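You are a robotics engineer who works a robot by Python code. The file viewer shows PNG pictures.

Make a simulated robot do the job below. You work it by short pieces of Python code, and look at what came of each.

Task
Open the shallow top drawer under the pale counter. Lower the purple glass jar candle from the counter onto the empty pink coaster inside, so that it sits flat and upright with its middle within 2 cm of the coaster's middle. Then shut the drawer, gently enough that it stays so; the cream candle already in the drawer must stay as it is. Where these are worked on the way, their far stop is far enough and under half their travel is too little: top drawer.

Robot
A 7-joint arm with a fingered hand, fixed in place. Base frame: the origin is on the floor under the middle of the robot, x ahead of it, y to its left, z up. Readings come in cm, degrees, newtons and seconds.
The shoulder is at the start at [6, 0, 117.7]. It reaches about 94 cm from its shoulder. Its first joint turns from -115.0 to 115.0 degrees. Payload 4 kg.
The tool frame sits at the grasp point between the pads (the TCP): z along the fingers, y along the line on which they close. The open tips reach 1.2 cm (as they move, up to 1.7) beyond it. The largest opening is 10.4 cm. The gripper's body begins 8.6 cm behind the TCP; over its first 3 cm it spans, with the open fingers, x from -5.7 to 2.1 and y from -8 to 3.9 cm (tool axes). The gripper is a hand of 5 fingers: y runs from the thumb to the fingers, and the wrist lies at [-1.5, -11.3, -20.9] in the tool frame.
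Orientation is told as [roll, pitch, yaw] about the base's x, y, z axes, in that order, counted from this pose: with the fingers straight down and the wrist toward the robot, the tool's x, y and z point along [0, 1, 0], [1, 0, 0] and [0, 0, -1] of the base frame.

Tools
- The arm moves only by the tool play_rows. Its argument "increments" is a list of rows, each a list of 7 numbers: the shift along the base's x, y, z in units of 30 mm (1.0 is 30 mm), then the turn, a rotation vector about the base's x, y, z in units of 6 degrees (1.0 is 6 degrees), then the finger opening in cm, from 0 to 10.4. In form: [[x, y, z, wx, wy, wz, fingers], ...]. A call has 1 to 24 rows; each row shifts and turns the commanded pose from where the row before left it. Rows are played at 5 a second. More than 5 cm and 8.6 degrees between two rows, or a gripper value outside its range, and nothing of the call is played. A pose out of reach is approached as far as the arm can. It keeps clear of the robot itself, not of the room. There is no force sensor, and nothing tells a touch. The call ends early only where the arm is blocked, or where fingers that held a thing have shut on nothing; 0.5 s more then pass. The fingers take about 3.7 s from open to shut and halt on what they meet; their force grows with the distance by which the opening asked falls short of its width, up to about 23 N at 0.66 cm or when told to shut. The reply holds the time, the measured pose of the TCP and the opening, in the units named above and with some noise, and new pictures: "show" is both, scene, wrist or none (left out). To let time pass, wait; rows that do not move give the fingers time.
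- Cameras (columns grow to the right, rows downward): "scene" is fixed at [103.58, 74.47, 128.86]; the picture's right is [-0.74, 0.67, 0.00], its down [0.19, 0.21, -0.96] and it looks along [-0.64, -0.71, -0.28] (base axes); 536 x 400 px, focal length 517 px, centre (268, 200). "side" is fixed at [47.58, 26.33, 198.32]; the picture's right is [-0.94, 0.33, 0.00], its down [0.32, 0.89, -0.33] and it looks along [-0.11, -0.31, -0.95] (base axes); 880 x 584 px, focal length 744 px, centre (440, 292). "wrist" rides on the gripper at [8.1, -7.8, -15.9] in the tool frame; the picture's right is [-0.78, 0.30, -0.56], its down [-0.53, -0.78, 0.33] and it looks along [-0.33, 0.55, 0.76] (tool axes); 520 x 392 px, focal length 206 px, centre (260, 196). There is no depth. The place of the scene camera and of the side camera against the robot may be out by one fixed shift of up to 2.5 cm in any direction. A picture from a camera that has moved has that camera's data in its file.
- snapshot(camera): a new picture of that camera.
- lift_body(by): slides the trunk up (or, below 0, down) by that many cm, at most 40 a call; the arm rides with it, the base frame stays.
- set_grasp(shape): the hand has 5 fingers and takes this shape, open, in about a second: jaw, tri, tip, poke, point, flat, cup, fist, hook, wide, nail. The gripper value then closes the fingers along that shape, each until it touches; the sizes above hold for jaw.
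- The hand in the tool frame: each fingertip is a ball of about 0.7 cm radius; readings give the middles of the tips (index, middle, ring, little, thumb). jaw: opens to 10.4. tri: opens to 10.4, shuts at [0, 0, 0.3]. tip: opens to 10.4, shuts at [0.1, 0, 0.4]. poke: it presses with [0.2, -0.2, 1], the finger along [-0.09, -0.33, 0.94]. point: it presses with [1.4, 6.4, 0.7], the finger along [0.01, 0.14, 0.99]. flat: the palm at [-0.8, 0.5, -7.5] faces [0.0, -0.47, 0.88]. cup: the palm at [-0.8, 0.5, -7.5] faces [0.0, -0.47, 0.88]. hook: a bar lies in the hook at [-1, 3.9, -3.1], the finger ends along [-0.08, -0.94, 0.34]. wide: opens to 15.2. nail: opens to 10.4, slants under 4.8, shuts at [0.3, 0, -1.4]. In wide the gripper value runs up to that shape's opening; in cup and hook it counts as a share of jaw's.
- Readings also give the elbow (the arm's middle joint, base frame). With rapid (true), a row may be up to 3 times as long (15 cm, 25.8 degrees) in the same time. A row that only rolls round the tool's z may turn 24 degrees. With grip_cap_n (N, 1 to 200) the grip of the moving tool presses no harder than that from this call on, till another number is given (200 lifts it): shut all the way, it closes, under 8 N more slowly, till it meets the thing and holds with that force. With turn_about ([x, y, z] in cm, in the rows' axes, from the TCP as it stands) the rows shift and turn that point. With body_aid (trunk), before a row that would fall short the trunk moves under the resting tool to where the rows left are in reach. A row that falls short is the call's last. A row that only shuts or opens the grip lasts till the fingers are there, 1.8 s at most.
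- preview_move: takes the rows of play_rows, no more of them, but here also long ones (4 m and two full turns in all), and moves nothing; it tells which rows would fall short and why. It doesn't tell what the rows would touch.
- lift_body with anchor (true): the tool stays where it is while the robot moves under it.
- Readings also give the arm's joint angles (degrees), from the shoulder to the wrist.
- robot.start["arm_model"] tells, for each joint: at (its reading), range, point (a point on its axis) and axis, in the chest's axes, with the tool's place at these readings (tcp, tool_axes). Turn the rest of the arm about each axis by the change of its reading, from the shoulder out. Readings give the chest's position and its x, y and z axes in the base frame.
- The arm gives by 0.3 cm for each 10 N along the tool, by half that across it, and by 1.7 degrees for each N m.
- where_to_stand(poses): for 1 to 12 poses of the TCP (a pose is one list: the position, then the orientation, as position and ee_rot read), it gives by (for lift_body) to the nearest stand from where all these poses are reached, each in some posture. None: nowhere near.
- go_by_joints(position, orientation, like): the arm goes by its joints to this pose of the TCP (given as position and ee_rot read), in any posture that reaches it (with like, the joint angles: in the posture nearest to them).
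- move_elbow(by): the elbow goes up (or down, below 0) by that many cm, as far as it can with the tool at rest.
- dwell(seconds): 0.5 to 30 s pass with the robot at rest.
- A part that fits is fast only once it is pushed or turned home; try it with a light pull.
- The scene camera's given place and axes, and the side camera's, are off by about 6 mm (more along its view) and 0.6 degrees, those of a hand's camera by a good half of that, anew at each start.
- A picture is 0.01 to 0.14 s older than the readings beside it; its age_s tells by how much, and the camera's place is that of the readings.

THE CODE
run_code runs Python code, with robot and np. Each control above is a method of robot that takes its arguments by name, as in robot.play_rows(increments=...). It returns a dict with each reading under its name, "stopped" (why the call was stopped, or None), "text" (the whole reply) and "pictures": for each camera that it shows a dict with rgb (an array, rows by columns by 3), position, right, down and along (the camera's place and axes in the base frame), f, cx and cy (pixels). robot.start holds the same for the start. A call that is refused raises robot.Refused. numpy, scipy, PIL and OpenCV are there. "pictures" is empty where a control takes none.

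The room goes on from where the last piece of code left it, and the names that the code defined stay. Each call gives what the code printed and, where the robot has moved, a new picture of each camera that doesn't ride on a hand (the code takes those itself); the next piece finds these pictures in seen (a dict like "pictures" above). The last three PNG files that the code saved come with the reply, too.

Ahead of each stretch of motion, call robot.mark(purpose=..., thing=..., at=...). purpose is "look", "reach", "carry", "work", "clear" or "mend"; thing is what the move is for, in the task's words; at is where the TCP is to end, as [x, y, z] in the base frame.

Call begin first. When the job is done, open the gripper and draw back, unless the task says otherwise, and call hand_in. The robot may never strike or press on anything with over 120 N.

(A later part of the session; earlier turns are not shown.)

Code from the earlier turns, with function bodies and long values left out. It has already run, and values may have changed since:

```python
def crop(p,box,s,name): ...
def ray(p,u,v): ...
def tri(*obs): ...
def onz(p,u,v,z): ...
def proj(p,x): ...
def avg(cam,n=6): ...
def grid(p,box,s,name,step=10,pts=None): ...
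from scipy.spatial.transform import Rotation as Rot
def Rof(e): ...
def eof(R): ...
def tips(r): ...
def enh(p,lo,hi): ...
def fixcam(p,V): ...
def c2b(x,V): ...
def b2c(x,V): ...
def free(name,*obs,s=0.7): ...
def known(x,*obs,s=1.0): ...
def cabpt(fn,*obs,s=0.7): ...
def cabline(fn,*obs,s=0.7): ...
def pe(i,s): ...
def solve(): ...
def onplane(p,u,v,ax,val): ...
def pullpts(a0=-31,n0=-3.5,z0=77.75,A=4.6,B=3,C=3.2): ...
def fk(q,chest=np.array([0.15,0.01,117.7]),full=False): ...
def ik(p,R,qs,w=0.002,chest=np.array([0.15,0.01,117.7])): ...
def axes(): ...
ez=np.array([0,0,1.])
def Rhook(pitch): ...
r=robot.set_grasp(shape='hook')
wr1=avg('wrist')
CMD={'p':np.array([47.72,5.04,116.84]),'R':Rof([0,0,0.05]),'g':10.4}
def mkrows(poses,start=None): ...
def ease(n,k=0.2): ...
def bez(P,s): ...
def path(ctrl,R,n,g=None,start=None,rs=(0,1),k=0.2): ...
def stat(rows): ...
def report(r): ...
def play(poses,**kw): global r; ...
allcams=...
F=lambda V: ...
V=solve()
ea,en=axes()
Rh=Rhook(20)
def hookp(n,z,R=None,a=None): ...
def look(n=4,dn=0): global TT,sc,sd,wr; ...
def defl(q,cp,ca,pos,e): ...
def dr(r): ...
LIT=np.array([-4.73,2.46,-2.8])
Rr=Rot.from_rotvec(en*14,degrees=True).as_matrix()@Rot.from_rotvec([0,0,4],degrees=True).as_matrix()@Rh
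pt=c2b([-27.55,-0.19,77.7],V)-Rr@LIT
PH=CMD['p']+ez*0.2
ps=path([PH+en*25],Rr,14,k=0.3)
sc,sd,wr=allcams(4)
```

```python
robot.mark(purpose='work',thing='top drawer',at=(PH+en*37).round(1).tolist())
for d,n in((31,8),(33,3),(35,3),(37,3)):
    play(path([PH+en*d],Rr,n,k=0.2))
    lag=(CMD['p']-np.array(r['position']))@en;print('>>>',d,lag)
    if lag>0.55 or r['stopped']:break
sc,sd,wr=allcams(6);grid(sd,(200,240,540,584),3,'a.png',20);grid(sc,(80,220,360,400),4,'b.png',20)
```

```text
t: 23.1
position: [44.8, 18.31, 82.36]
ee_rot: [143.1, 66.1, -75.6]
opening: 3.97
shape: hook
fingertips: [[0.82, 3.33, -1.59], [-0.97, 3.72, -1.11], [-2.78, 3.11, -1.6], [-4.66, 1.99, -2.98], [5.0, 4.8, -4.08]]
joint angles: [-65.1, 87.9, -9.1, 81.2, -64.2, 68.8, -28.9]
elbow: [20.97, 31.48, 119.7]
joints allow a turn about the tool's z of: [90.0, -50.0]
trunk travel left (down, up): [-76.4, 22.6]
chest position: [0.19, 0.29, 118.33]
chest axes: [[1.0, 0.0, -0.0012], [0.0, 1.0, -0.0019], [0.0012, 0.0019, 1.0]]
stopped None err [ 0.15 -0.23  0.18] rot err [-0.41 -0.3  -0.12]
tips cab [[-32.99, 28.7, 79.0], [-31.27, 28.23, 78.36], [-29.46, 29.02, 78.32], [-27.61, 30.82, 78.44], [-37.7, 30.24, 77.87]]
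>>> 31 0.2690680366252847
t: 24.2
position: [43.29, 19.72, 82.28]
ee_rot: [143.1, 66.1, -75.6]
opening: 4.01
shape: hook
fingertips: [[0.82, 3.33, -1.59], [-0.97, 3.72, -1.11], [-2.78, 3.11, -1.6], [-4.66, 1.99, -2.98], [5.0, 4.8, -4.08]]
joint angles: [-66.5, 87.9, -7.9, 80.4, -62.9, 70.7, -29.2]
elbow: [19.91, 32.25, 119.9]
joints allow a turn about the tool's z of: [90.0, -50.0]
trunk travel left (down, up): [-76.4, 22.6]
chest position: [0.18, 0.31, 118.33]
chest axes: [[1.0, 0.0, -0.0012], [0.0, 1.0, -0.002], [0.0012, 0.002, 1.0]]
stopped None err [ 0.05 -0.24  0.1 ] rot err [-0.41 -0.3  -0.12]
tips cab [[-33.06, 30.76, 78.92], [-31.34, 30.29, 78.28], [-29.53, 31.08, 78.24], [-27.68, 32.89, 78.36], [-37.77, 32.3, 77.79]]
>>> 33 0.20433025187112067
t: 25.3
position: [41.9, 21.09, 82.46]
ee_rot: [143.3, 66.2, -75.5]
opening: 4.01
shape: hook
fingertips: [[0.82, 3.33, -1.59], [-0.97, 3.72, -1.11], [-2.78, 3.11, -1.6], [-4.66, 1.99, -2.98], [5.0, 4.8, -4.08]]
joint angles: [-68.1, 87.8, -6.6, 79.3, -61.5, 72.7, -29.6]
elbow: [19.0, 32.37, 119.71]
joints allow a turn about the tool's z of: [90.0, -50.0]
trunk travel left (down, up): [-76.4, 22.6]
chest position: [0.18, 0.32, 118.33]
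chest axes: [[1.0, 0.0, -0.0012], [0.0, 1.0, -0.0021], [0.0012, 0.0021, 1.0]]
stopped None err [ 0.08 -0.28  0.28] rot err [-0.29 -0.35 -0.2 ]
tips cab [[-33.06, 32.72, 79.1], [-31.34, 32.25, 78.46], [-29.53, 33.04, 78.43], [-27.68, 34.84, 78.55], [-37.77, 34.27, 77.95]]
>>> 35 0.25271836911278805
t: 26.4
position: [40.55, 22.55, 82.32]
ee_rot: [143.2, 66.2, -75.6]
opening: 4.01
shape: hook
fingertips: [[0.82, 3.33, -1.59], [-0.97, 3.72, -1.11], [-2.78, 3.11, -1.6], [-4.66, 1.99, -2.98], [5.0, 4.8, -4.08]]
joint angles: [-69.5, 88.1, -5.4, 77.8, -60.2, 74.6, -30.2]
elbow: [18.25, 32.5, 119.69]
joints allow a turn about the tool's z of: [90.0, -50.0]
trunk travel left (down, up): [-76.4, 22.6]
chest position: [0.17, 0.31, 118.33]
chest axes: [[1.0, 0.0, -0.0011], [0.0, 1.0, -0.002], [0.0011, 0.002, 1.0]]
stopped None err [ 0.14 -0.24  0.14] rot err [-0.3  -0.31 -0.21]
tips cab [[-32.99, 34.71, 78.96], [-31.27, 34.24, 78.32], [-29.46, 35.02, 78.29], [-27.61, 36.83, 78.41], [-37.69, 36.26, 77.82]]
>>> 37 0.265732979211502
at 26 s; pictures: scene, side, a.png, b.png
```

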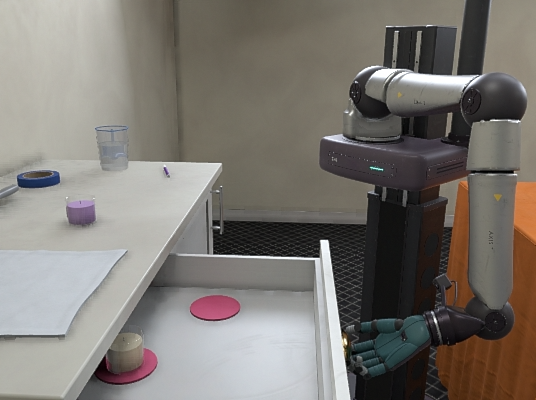

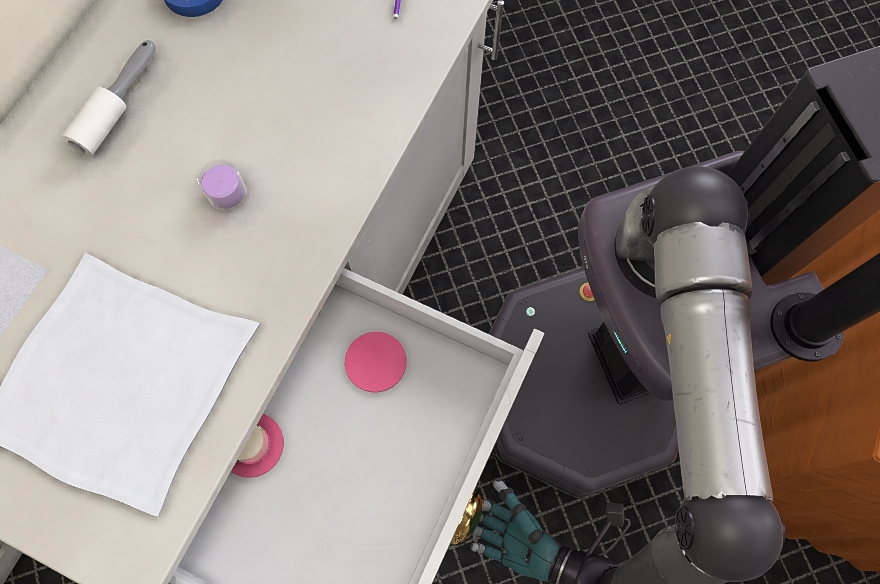

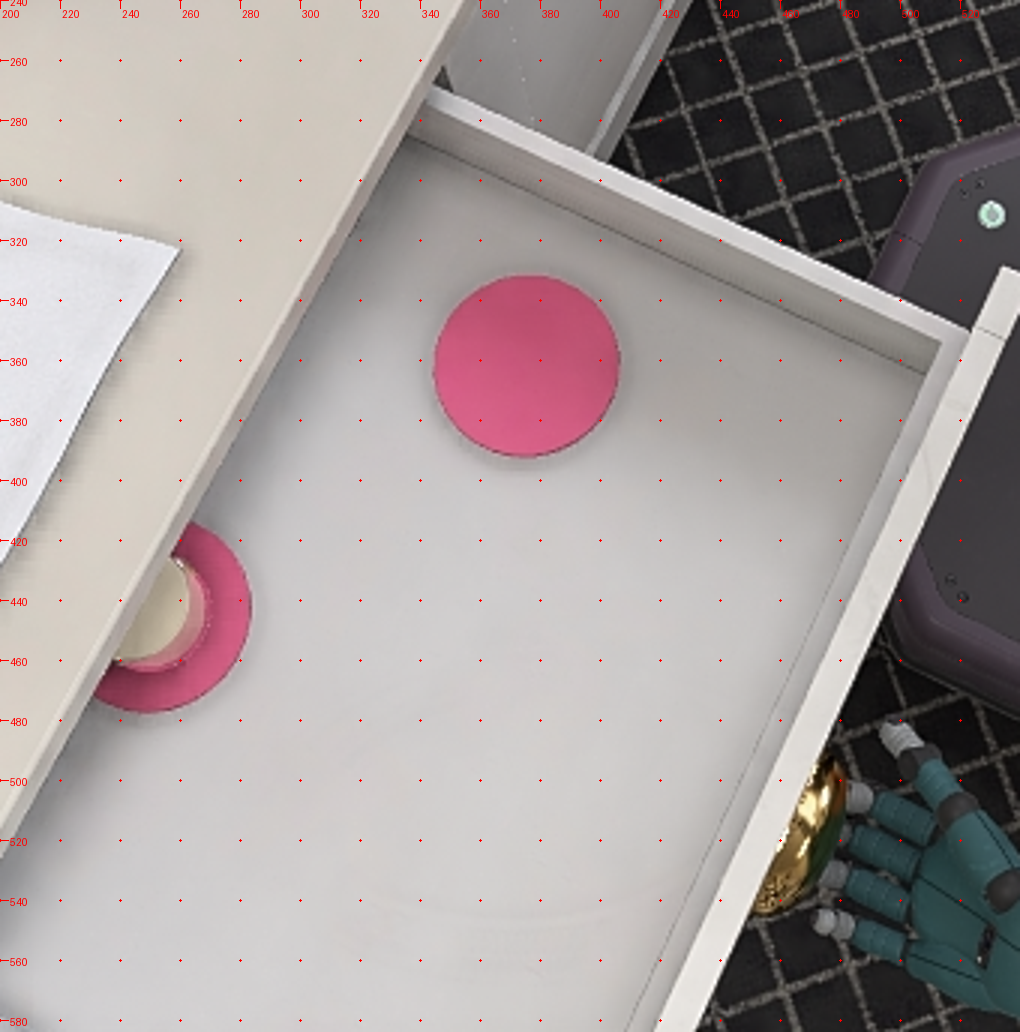

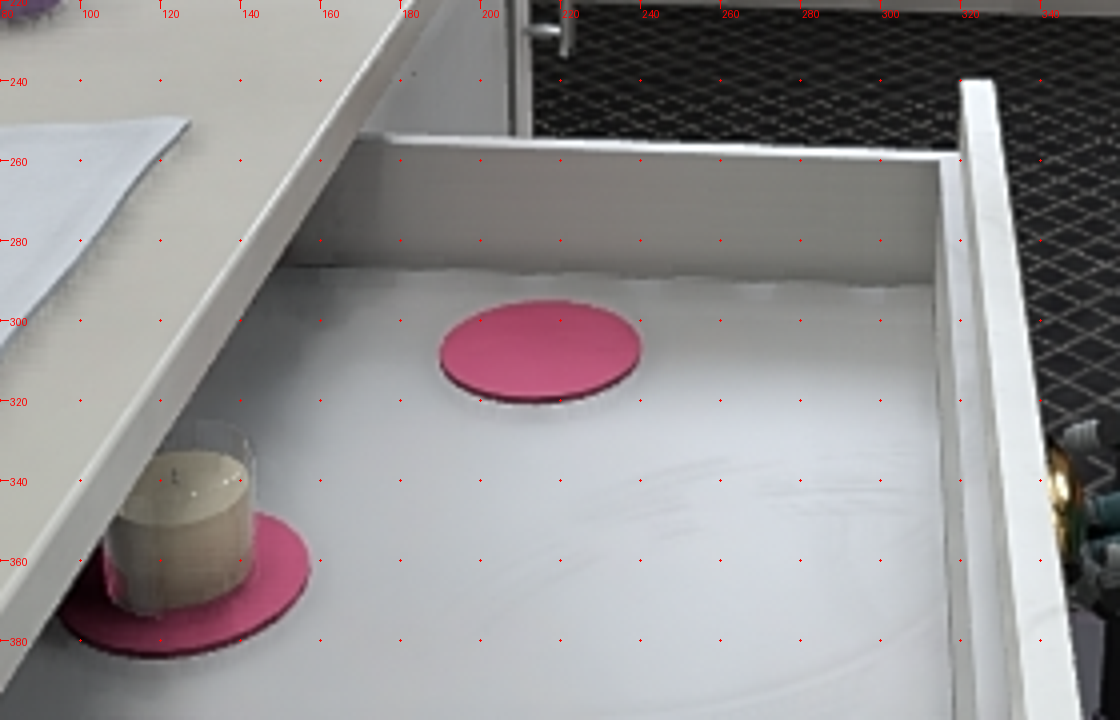

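```python
sc3,sd3,wr3=sc,sd,wr
fx=lambda p:fixcam(p,V)
co,e=tri((fx(sc3),215,307),(fx(sd3),375.7,361.5));print('coaster',co,e,b2c(co,V))
print([onplane(sd3,*uv,2,co[2]) for uv in((344.5,362),(406.7,360),(376,331.3),(375,391.7))])
cr,e=tri((fx(sc3),124.5,341.7),(fx(sd3),245,442));print('cream',cr,e,b2c(cr,V))
for nm,a,b in(('inner top corner',(315,260.5),(513,354)),('front corner',(320,240),(534,328.7))):
    x,e=tri((fx(sc3),*a),(fx(sd3),*b));print(nm,b2c(x,V),e)
print('floor',onplane(sc3,230,288,0,-57.5))
th2=np.linspace(0,2*np.pi,25)[:-1]
def cyl(c,rad,zs): return np.array([[c[0]+rad*np.cos(t),c[1]+rad*np.sin(t),z] for z in zs for t in th2])
cw=V['wax']
grid(enh(fx(sc3),100,240),(55,185,110,235),16,'a.png',5,cyl(cw,3.25,[90.1,95.3]))
grid(enh(fx(sd3),100,240),(185,150,260,220),12,'b.png',5,cyl(cw,3.25,[90.1,95.3]))
grid(enh(fx(wr1),100,240),(310,255,365,305),16,'c.png',5,cyl(cw,3.25,[90.1,95.3]))
```

```text
coaster [46.79 -6.4  76.19] [0.02, 0.02] [-47.33784551   9.54264781  76.19      ]
[array([-44.99,   4.86,  76.19]), array([-49.83,  14.15,  76.19]), array([-52.06,   7.19,  76.19]), array([-42.72,  11.81,  76.19])]
cream [70.06  0.23 80.61] [0.02, 0.02] [-26.19302756  -2.21942998  80.61      ]
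inner top corner [-56.59086904  30.11762669  83.35      ] [0.09, 0.09]
front corner [-60.89739663  31.36835453  86.51      ] [0.03, 0.03]
floor [-57.5   11.29  75.6 ]
at 26 s; pictures: a.png, b.png, c.png
```

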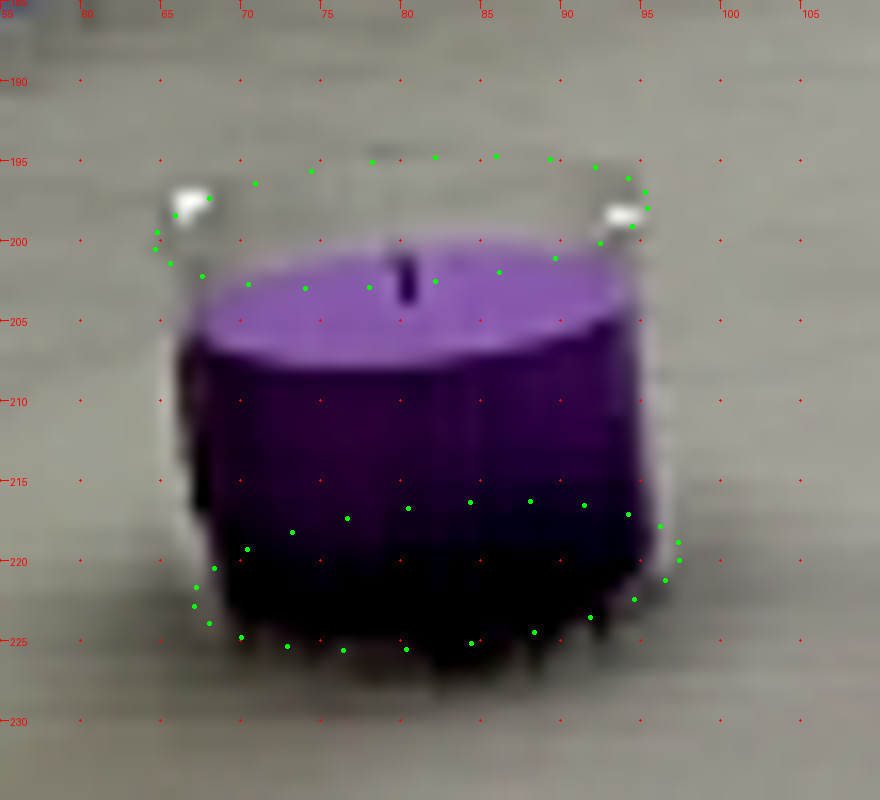

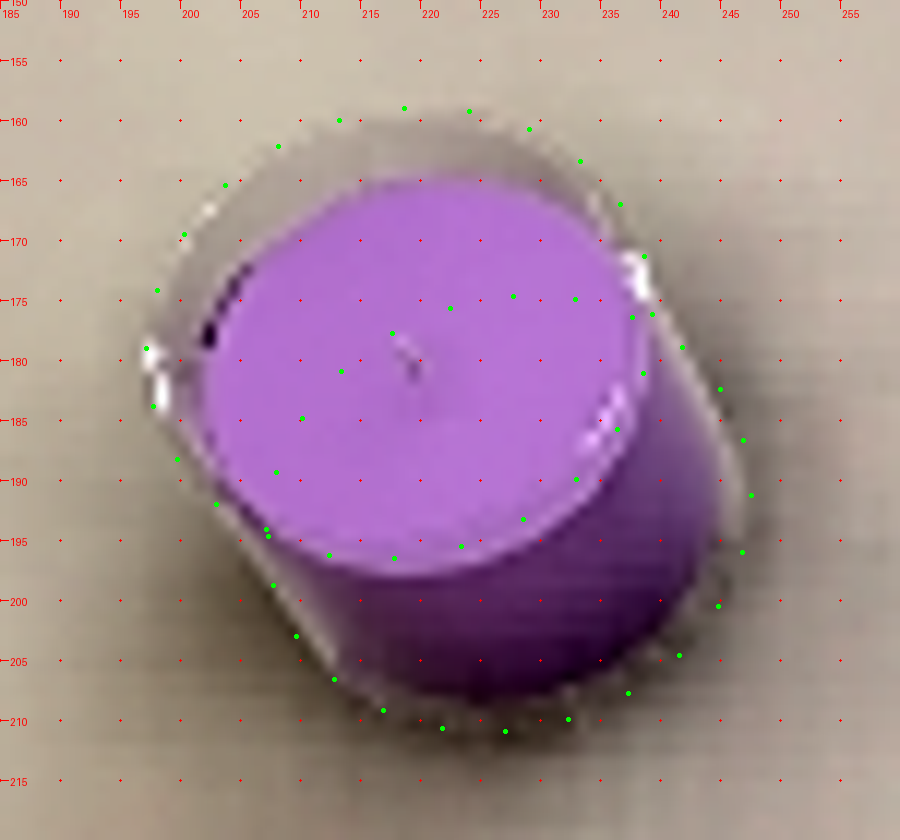

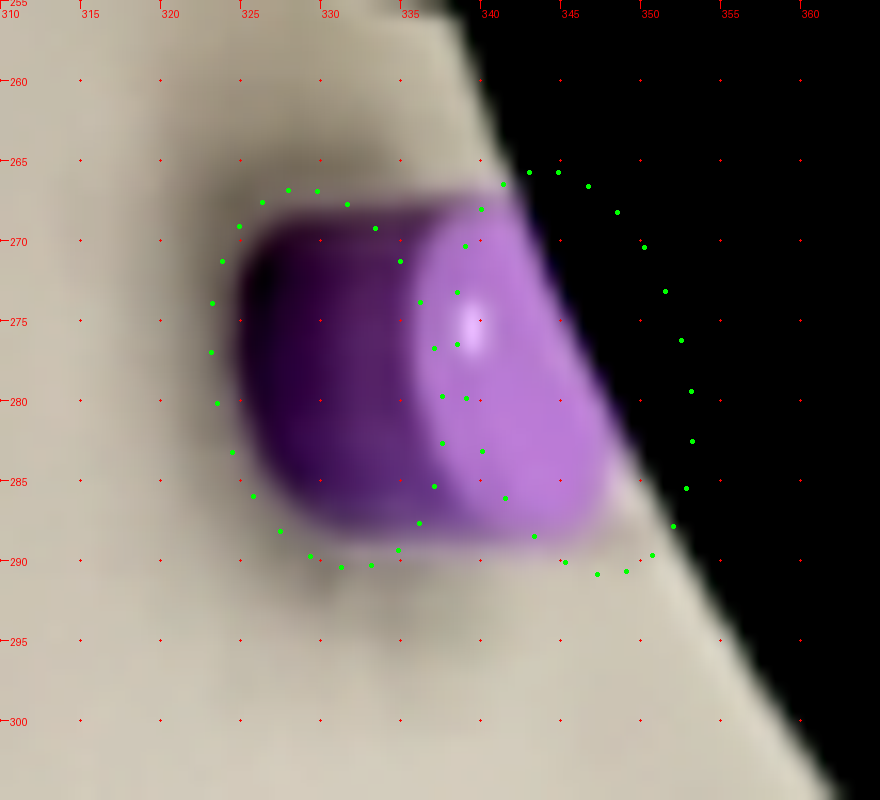

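```python
CH=np.array([0.17,0.2,118.35]);CW=np.array([60.76,-37.37])
Rg=Rof([0,0,-45]);PG=np.r_[CW,93.7]+Rg@[0.15,0,0]
qn=np.array(r['joint angles']);P0=CMD['p'].copy()
rel=path([P0-en*0.7-ez*0.3,P0-en*0.9-ez*4.0,P0+en*1-ez*4.0,P0+en*7-ez*3.5,P0+en*7+ez*2],Rr,11,k=0.25)
rel=[(bez([P0,P0-en*0.7-ez*0.3,P0-en*1.2-ez*4.5,P0+en*0-ez*4.5,P0+en*7-ez*4.5,P0+en*7+ez*2],s),Rr,10.4) for s in (0.05,.13,.23,.34,.46,.58,.69,.78,.86,.93,1)]
for p,R,g in rel: print((b2c(p,V)-b2c(P0,V)).round(2))
qa,e=ik(rel[-1][0],Rr,qn,chest=CH);print(qa.round(0),e)
qb,e=ik(PG+ez*8,Rg,np.array([30,40,0,80,0,20,0.]),chest=CH);print(qb.round(0),e)
qv,e=ik(rel[-1][0]+ez*12,Rr,qa,chest=CH);print(qv.round(0))
qv1=np.array([-68,45,-3,90,-45,60,-20.]);qv2=np.array([5,10,0,105,-10,30,5.])
HP=np.array([[x,y,z] for x in(-5.9,5.7) for y,z in((7.4,-0.3),(3,-0.3),(7.4,-5),(-5.2,-12.9))]+[[10,-7.8,-15.9],[-1.5,-16,-20.9]])
ss=np.linspace(0,1,201);tr=[fk(bez([qa,qv1,qv2,qb],s),CH) for s in ss]
for p,R in tr[::10]:
    h=b2c(p+HP@R.T,V);print(b2c(p,V).round(1),eof(R).round(0),'min n',h[:,1].min().round(1),'min z',h[:,2].min().round(1))
dl=np.array([np.linalg.norm(b[0]-a[0]) for a,b in zip(tr,tr[1:])]);da=np.array([np.degrees(Rot.from_matrix(b[1]@a[1].T).magnitude()) for a,b in zip(tr,tr[1:])])
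print(dl.sum(),da.sum(),np.maximum(dl/4.5,da/8).sum())
```

```text
[-0.   -0.17 -0.16]
[-0.   -0.39 -0.69]
[ 0.   -0.49 -1.58]
[-0.   -0.28 -2.55]
[ 0.    0.45 -3.34]
[ 0.    1.76 -3.64]
[ 0.    3.36 -3.34]
[-0.    4.79 -2.58]
[ 0.    5.95 -1.44]
[0.   6.7  0.02]
[0. 7. 2.]
[-74.  86.  -1.  74. -56.  82. -32.] 0.00013573818384124867
[ 27.  48. -12.  76.   1.  20.  12.] 0.00037693624155975817
[-75.  68.  -1.  88. -56.  84. -36.]
[-31.2  41.7  84.2] [143.  67. -76.] min n 39.1 min z 74.4
[-29.8  41.8  86.5] [149.  74. -73.] min n 40.1 min z 77.3
[-28.8  41.2  88.7] [163.  81. -64.] min n 40.3 min z 80.4
[-28.   40.   90.7] [-133.   86.   -5.] min n 39.3 min z 82.8
[-27.5  38.3  92.7] [-66.  81.  56.] min n 37.3 min z 84.6
[-27.2  36.2  94.4] [-51.  74.  63.] min n 34.6 min z 86.1
[-27.1  33.6  96.1] [-44.  66.  62.] min n 31.3 min z 87.8
[-27.3  30.8  97.7] [-39.  58.  57.] min n 27.6 min z 89.6
[-27.6  27.6  99.1] [-35.  51.  51.] min n 23.6 min z 91.5
[-28.1  24.1 100.6] [-32.  43.  45.] min n 19.2 min z 93.5
[-28.8  20.4 101.9] [-28.  37.  37.] min n 14.3 min z 95.6
[-29.9  16.3 103.2] [-25.  30.  29.] min n 9.1 min z 97.7
[-31.4  12.  104.4] [-21.  24.  20.] min n 3.8 min z 99.7
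[-33.3   7.4 105.4] [-17.  19.  11.] min n -1.5 min z 101.7
[-35.7   2.7 106.3] [-14.  14.   2.] min n -6.6 min z 103.4
[-38.6  -2.  106.8] [-10.  10.  -7.] min n -11.6 min z 104.8
[-42.1  -6.7 107. ] [ -7.   7. -15.] min n -16.2 min z 105.8
[-46.  -11.2 106.7] [ -4.   4. -24.] min n -20.4 min z 106.1
[-50.3 -15.3 105.9] [ -2.   2. -32.] min n -24.0 min z 105.7
[-54.8 -19.  104.2] [ -1.   1. -39.] min n -27.1 min z 104.4
[-59.2 -22.2 101.7] [  0.   0. -45.] min n -29.6 min z 102.0
85.84560605659647 208.69676827663886 27.499405314215572
at 26 s; pictures: none, as the robot has not moved
```

```python
qv1=np.array([-76,25,-3,100,-48,70,-22.]);qv2=np.array([0,20,0,100,-10,30,5.])
tr=[fk(bez([qa,qv1,qv2,qb],s),CH) for s in ss]
dl=np.array([np.linalg.norm(b[0]-a[0]) for a,b in zip(tr,tr[1:])]);da=np.array([np.degrees(Rot.from_matrix(b[1]@a[1].T).magnitude()) for a,b in zip(tr,tr[1:])])
cu=np.r_[0,np.cumsum(np.maximum(dl/4.0,da/7.5))];print(cu[-1])
def at(c):
    p,R=fk(bez([qa,qv1,qv2,qb],np.interp(c,cu,ss)),CH);return (p,Rot.from_matrix(R).as_matrix(),10.4)
st=np.cumsum([.7,.9,1,1,1,1,1,1,1,.9,.6,.3]);c1=st[-1]
seg1=rel+[at(c) for c in st];seg2=[at(c1+(cu[-1]-c1)*s) for s in ease(24,0.14)];seg2[-1]=(PG+ez*8,Rg,10.4)
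for p,R,g in seg1[10:]+seg2[::3]:
    h=b2c(p+HP@R.T,V);print(b2c(p,V).round(1),'min n',h[:,1].min().round(1),'min z',h[:,2].min().round(1))
stat(mkrows(seg1));stat(mkrows(seg2,seg1[-1][:2]))
t=robot.preview_move(increments=mkrows((seg1+seg2)[::2]))['text'];print(t)
if t.startswith('every row'):
    robot.mark(purpose='clear',thing='top drawer pull',at=seg1[-1][0].round(1).tolist())
    play(seg1)
```

```text
30.10153359250296
[-31.2  41.7  84.2] min n 39.1 min z 74.4
[-30.1  42.4  86.7] min n 40.1 min z 77.2
[-29.   42.8  90. ] min n 41.2 min z 81.1
[-28.1  42.6  93.2] min n 41.8 min z 85.1
[-27.7  41.9  95.8] min n 41.1 min z 87.6
[-27.6  40.7  97.8] min n 40.0 min z 89.6
[-27.6  39.3  99.3] min n 38.3 min z 90.9
[-27.7  37.8 100.5] min n 36.3 min z 92.1
[-27.8  36.1 101.5] min n 34.1 min z 93.0
[-28.   34.4 102.2] min n 31.9 min z 93.9
[-28.1  32.7 102.8] min n 29.7 min z 94.6
[-28.2  31.6 103.1] min n 28.3 min z 95.0
[-28.3  31.  103.2] min n 27.5 min z 95.3
[-28.3  30.6 103.4] min n 27.0 min z 95.4
[-28.8  26.1 104.2] min n 21.3 min z 97.1
[-29.7  19.5 104.9] min n 12.7 min z 99.1
[-31.5  11.7 105.5] min n 3.3 min z 101.2
[-35.    2.8 105.8] min n -6.6 min z 103.0
[-40.9  -6.6 105.5] min n -16.2 min z 104.1
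[-48.5 -14.6 104.5] min n -23.5 min z 104.1
[-56.8 -20.8 102.5] min n -28.5 min z 102.7
23 max cm 3.56 max deg 7.5
24 max cm 3.7 max deg 6.94
every row is in reach
fingertips at the last pose, as now bent (base frame): [[63.8, -39.2, 103.4], [62.7, -40.7, 102.9], [61.0, -41.5, 103.4], [59.0, -42.2, 104.8], [67.8, -37.2, 105.9]]
t: 31.5
position: [45.11, 22.29, 103.26]
ee_rot: [-39.9, 53.4, 53.9]
opening: 4.01
shape: hook
fingertips: [[0.82, 3.33, -1.59], [-0.97, 3.6, -1.09], [-2.78, 3.11, -1.6], [-4.66, 1.99, -2.98], [5.0, 4.8, -4.08]]
joint angles: [-47.8, 38.4, -1.9, 93.1, -36.5, 58.5, -14.5]
elbow: [20.52, 16.05, 146.15]
joints allow a turn about the tool's z of: [170.0, -90.0]
trunk travel left (down, up): [-76.4, 22.6]
chest position: [0.23, 0.17, 118.49]
chest axes: [[1.0, 0.0, -0.0012], [0.0, 1.0, -0.0018], [0.0012, 0.0018, 1.0]]
stopped None err [0.04 0.   0.01] rot err [-0.09  0.02 -0.08]
tips cab [[-25.99, 33.04, 101.0], [-24.96, 31.49, 101.24], [-23.85, 30.59, 102.56], [-22.63, 30.22, 104.81], [-26.48, 37.83, 99.36]]
at 32 s; pictures: scene, side
```

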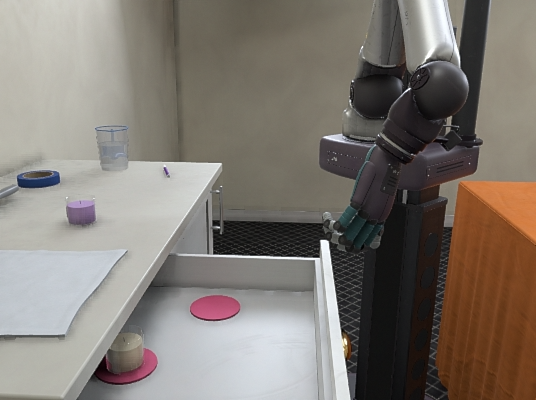

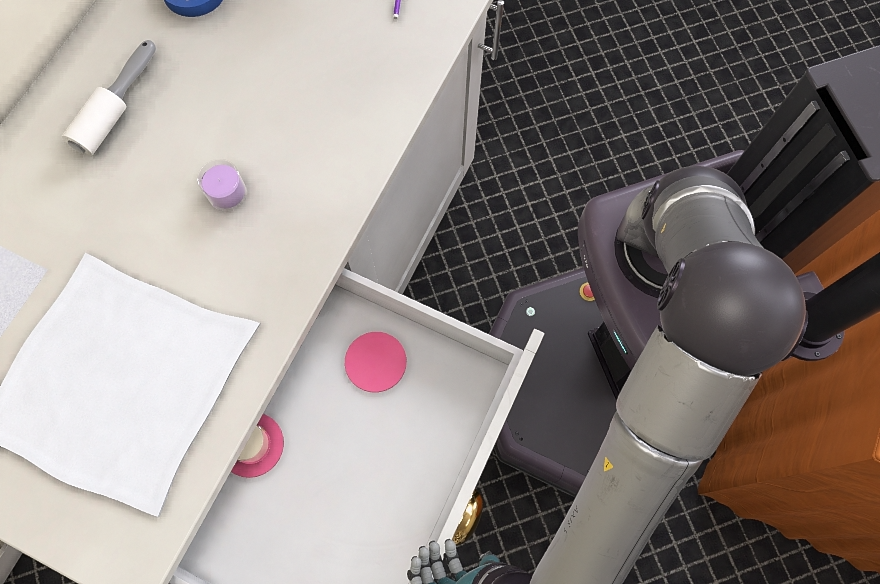

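```python
robot.mark(purpose='reach',thing='purple glass jar candle',at=PG.round(1).tolist())
r=robot.set_grasp(shape='tri');print(r['fingertips'],r['opening'])
sc4,sd4,wr4=allcams(5)
seg2=[(p,R,10.4 if i<16 else 9.4) for i,(p,R,g) in enumerate(seg2)]
play(seg2)
sc5,sd5,wr5=allcams(5);T5=tips(r)
CY=cyl(CW,3.2,[90.0,95.3])
grid(fx(sc5),(30,120,150,240),8,'a.png',10,np.r_[T5,CY])
grid(fx(wr5),(120,140,340,340),5,'b.png',10,np.r_[T5,CY])
grid(fx(wr4),(0,0,520,392),2,'c.png',20,cyl(co,5.22,[76.2]))
```

```text
[[0.91, 5.91, 0.25], [-0.91, 5.89, 0.36], [-2.46, -0.64, -5.12], [-3.84, -0.72, -5.77], [0.65, -5.51, 0.27]] 9.93
t: 38.4
position: [60.79, -37.36, 101.77]
ee_rot: [0.0, 0.1, -44.9]
opening: 9.3
shape: tri
fingertips: [[0.95, 5.35, 0.46], [-0.95, 5.37, 0.39], [-2.47, -0.68, -5.5], [-3.72, -0.86, -6.26], [0.06, -5.47, 0.27]]
joint angles: [24.1, 48.1, -15.8, 76.5, 9.9, 20.4, 5.8]
elbow: [29.58, -10.46, 141.72]
joints allow a turn about the tool's z of: [100.0, -100.0]
trunk travel left (down, up): [-76.4, 22.6]
chest position: [0.22, -0.07, 118.42]
chest axes: [[1.0, 0.0, -0.0017], [0.0, 1.0, 0.0004], [0.0017, -0.0004, 1.0]]
stopped None err [-0.08 -0.1   0.07] rot err [0.07 0.07 0.1 ]
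tips cab [[-58.36, -27.6, 101.3], [-60.26, -27.62, 101.37], [-61.8, -21.59, 107.27], [-63.05, -21.41, 108.03], [-59.27, -16.78, 101.51]]
at 38 s; pictures: scene, side, a.png, b.png, c.png
```

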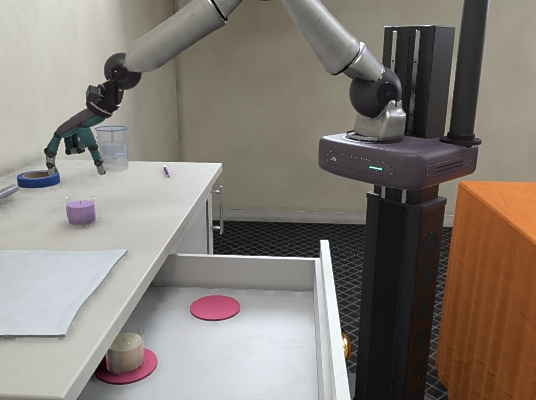

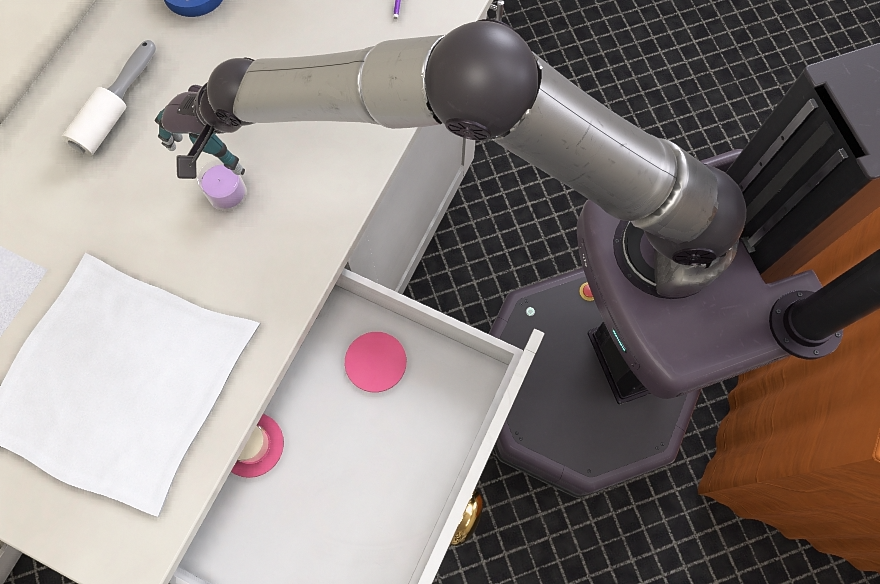

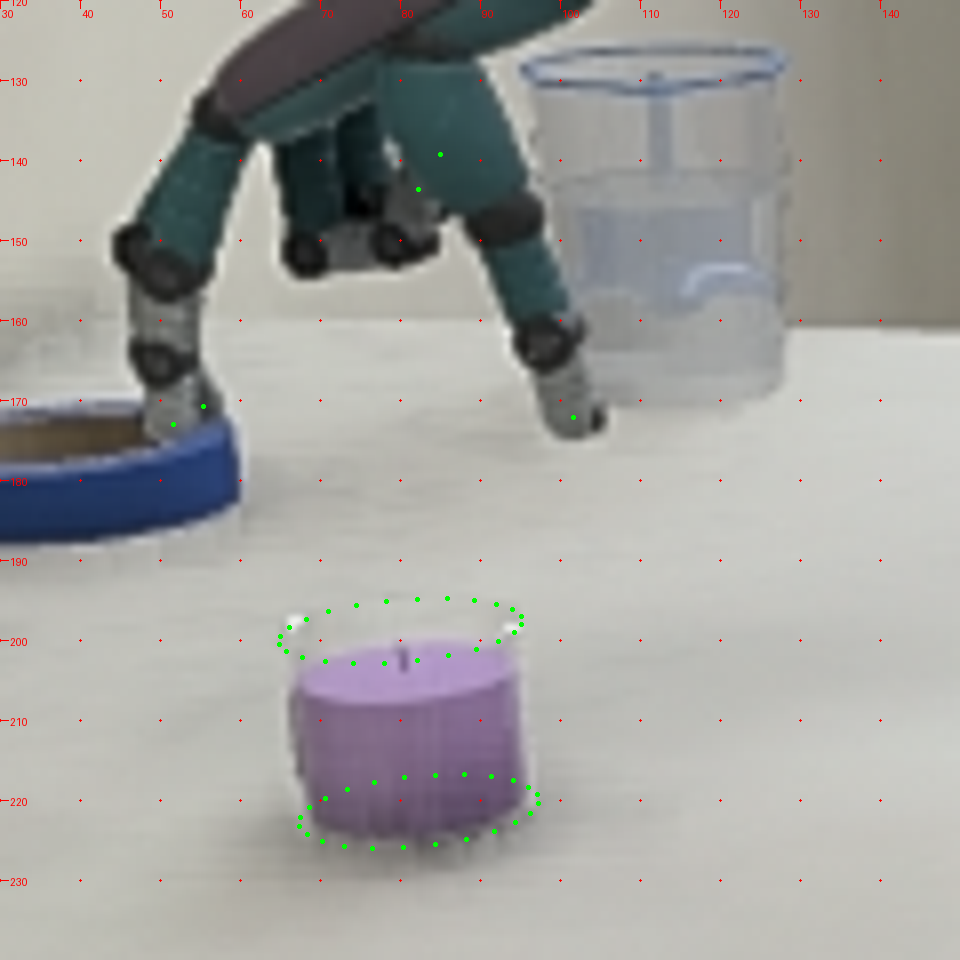

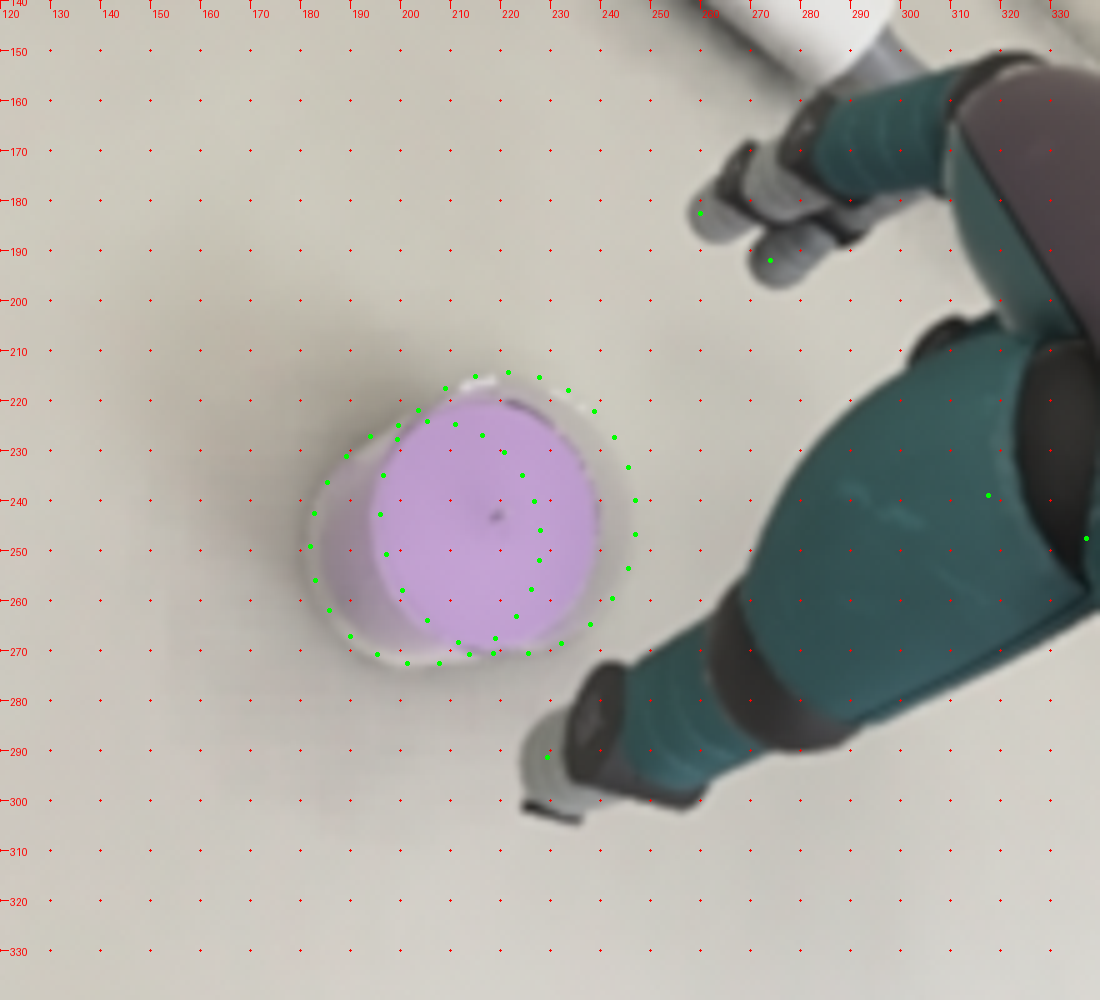

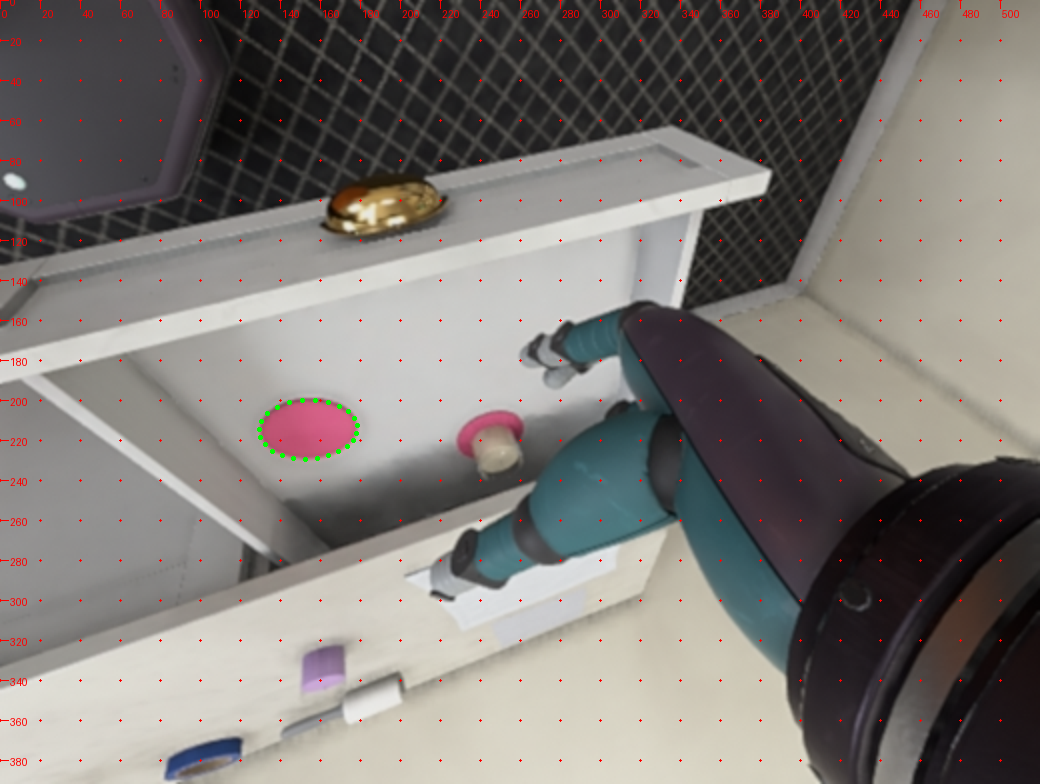

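```python
PG=np.r_[CW,94.0]+[0.03,0.07,0]
robot.mark(purpose='reach',thing='purple glass jar candle',at=PG.round(1).tolist())
ps=path([PG],Rg,9,g=8.8,k=0.3)+[(PG,Rg,8.8),(PG,Rg,0),(PG,Rg,0)]
play(ps,grip_cap_n=13)
sc6,sd6,wr6=allcams(5);T6=tips(r);r6=r
grid(fx(sc6),(40,150,130,240),10,'a.png',10,np.r_[T6,CY])
grid(fx(wr6),(170,140,340,310),6,'b.png',10,np.r_[T6,CY])
```

```text
t: 43.3
position: [60.8, -37.48, 94.07]
ee_rot: [0.0, 0.0, -44.9]
opening: 5.12
shape: tri
fingertips: [[0.9, 3.13, 0.36], [-1.02, 2.8, 0.35], [-2.49, -0.65, -6.27], [-3.61, -0.67, -6.71], [-0.01, -3.92, 0.29]]
joint angles: [25.3, 55.8, -13.8, 76.9, 10.7, 12.2, 5.7]
elbow: [32.17, -12.48, 138.21]
joints allow a turn about the tool's z of: [100.0, -100.0]
trunk travel left (down, up): [-76.4, 22.6]
chest position: [0.22, -0.08, 118.42]
chest axes: [[1.0, -0.0001, -0.0017], [0.0001, 1.0, 0.0005], [0.0017, -0.0005, 1.0]]
stopped None err [ 0.01 -0.18  0.07] rot err [0.  0.  0.1]
tips cab [[-58.5, -25.47, 93.71], [-60.42, -25.15, 93.72], [-61.89, -21.7, 100.34], [-63.01, -21.68, 100.78], [-59.42, -18.42, 93.78]]
at 43 s; pictures: scene, side, a.png, b.png
```

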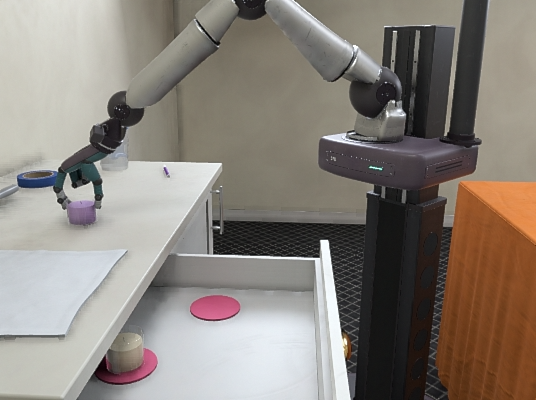

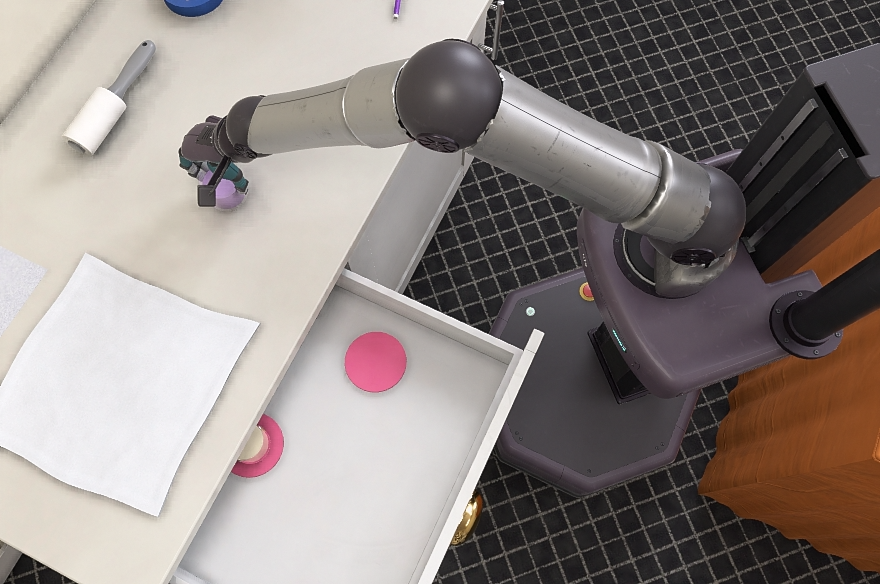

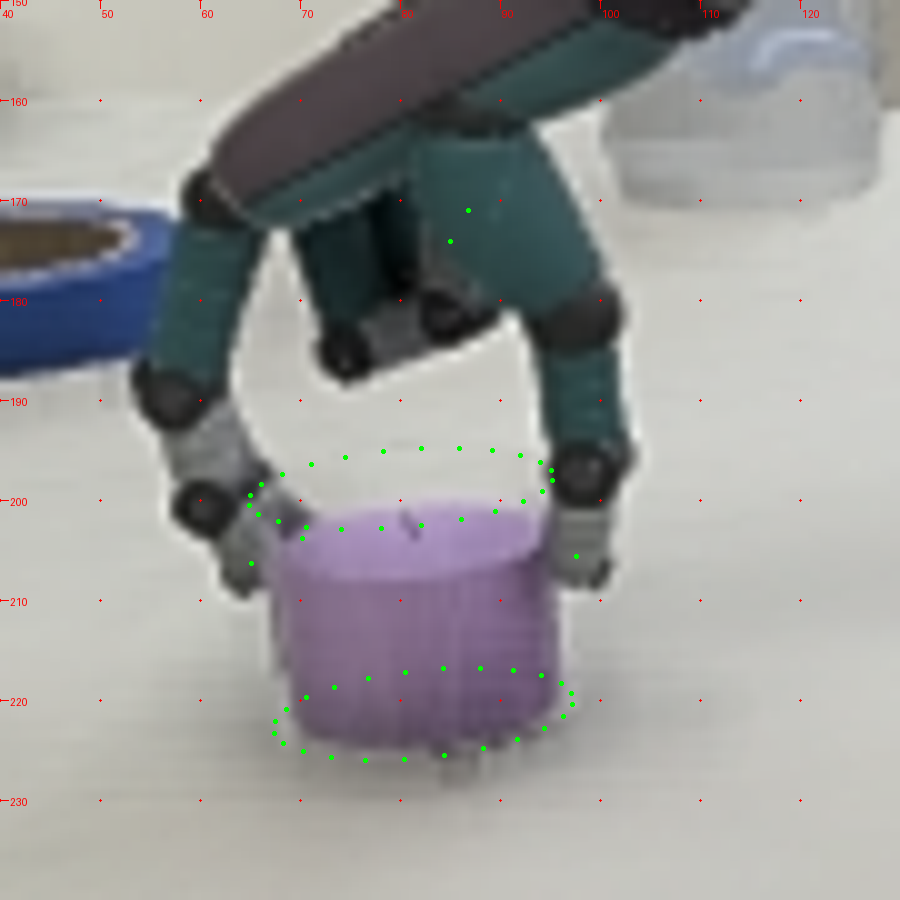

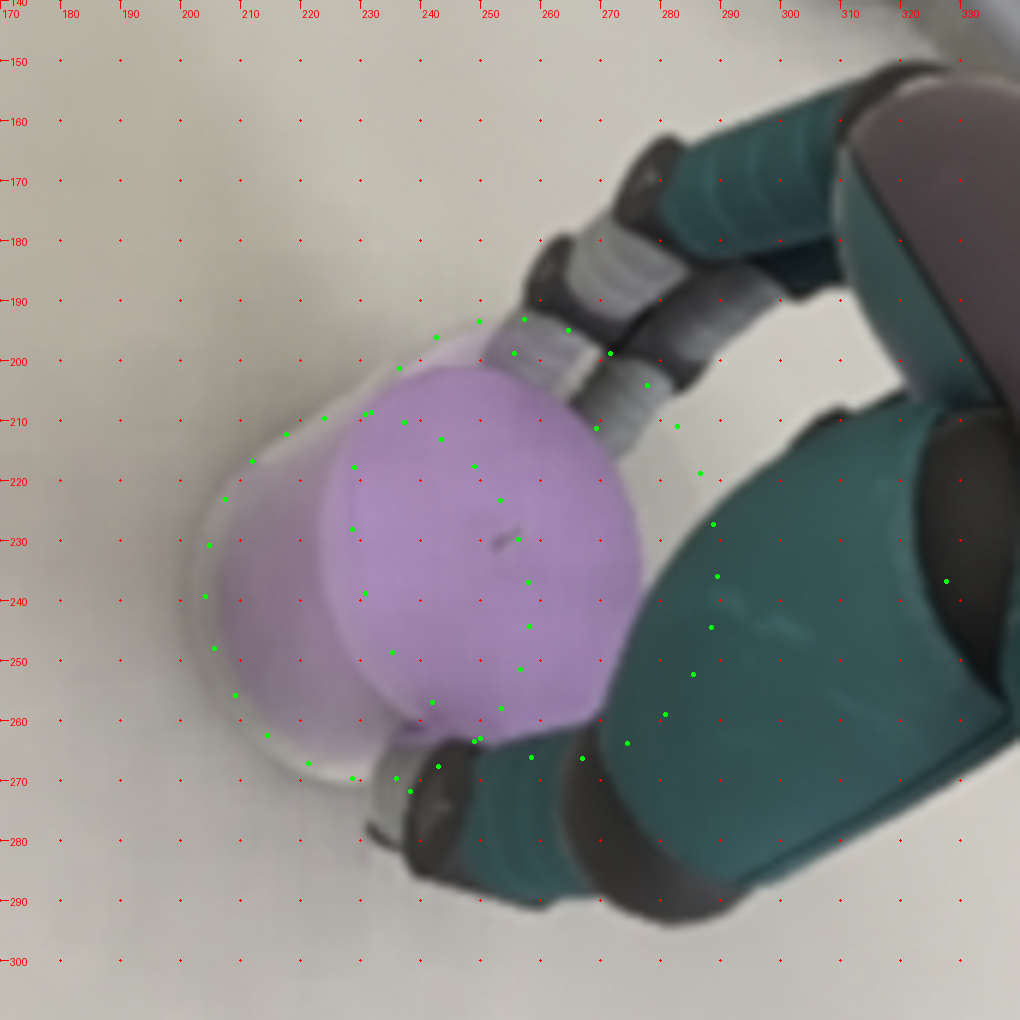

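```python
OFF=np.array([0.2,-0.25,4.15]);PL=co-Rg@OFF;print(PL)
up=lambda z:np.r_[PL[:2],z]
ctrl=[PG,PG+ez*12,up(99),up(102),up(100),up(83.3)]
cs=np.array([bez(ctrl,s) for s in ss]);L=np.r_[0,np.cumsum(np.linalg.norm(np.diff(cs,axis=0),axis=1))]
ps=[(bez(ctrl,np.interp(s*L[-1],L,ss)),Rg,0) for s in ease(24,0.25)]
print(b2c(np.array([p for p,_,_ in ps]),V).round(1));stat(mkrows(ps))
cc=b2c(cs,V);assert not ((cc[:,1]<8.5)&(cc[:,1]>-15)&(cc[:,2]<94)).any()
t=robot.preview_move(increments=mkrows(ps))['text'];print(t)
if t.startswith('every row'):
    robot.mark(purpose='carry',thing='purple glass jar candle',at=PL.round(1).tolist())
    play(ps)
    sc7,sd7,wr7=allcams(5);T7=tips(r);cb=np.array(r['position'])+Rof(r['ee_rot'])@OFF
    pts=np.r_[cyl(cb,3.2,[cb[2],cb[2]+5.3]),cyl(co,5.22,[76.2])]
    grid(fx(sc7),(160,220,270,330),9,'a.png',10,pts)
    grid(fx(wr7),(150,140,340,310),6,'b.png',10,pts)
```

```text
[46.82535534 -6.71819805 80.34      ]
[[-59.3 -22.2  94.5]
 [-59.2 -22.   95.4]
 [-59.  -21.4  96.6]
 [-58.6 -20.2  97.9]
 [-57.9 -18.4  99. ]
 [-57.  -16.   99.9]
 [-56.1 -13.6 100.4]
 [-55.1 -11.1 100.8]
 [-54.2  -8.6 101. ]
 [-53.3  -6.1 101.1]
 [-52.3  -3.6 101.1]
 [-51.4  -1.1 101. ]
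 [-50.5   1.4 100.8]
 [-49.6   3.9 100.4]
 [-48.7   6.3  99.7]
 [-47.9   8.2  98. ]
 [-47.6   9.   95.5]
 [-47.6   9.2  92.9]
 [-47.5   9.3  90.2]
 [-47.5   9.3  87.9]
 [-47.5   9.3  86.1]
 [-47.5   9.3  84.7]
 [-47.5   9.3  83.8]
 [-47.5   9.3  83.3]]
24 max cm 2.67 max deg 0.0
every row is in reach
fingertips at the last pose, as now bent (base frame): [[49.6, -8.4, 83.0], [48.1, -9.4, 83.0], [44.5, -8.1, 89.7], [43.7, -8.9, 90.2], [44.0, -4.0, 83.1]]
t: 49.5
position: [46.83, -6.88, 83.32]
ee_rot: [0.0, 0.0, -44.9]
opening: 5.03
shape: tri
fingertips: [[0.9, 3.13, 0.36], [-1.02, 2.8, 0.35], [-2.49, -0.41, -6.46], [-3.78, -0.47, -7.08], [-0.01, -3.92, 0.29]]
joint angles: [-28.6, 60.1, -30.2, 120.8, 20.8, -17.4, 40.9]
elbow: [32.74, 14.34, 135.72]
joints allow a turn about the tool's z of: [180.0, -360.0]
trunk travel left (down, up): [-76.4, 22.6]
chest position: [0.25, 0.14, 118.47]
chest axes: [[1.0, 0.0, -0.0016], [0.0, 1.0, -0.001], [0.0016, 0.001, 1.0]]
stopped None err [ 0.   -0.16  0.02] rot err [0.  0.  0.1]
tips cab [[-46.74, 6.05, 82.96], [-48.66, 6.37, 82.97], [-50.14, 9.58, 89.78], [-51.43, 9.64, 90.4], [-47.67, 13.09, 83.03]]
at 50 s; pictures: scene, side, a.png, b.png
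```

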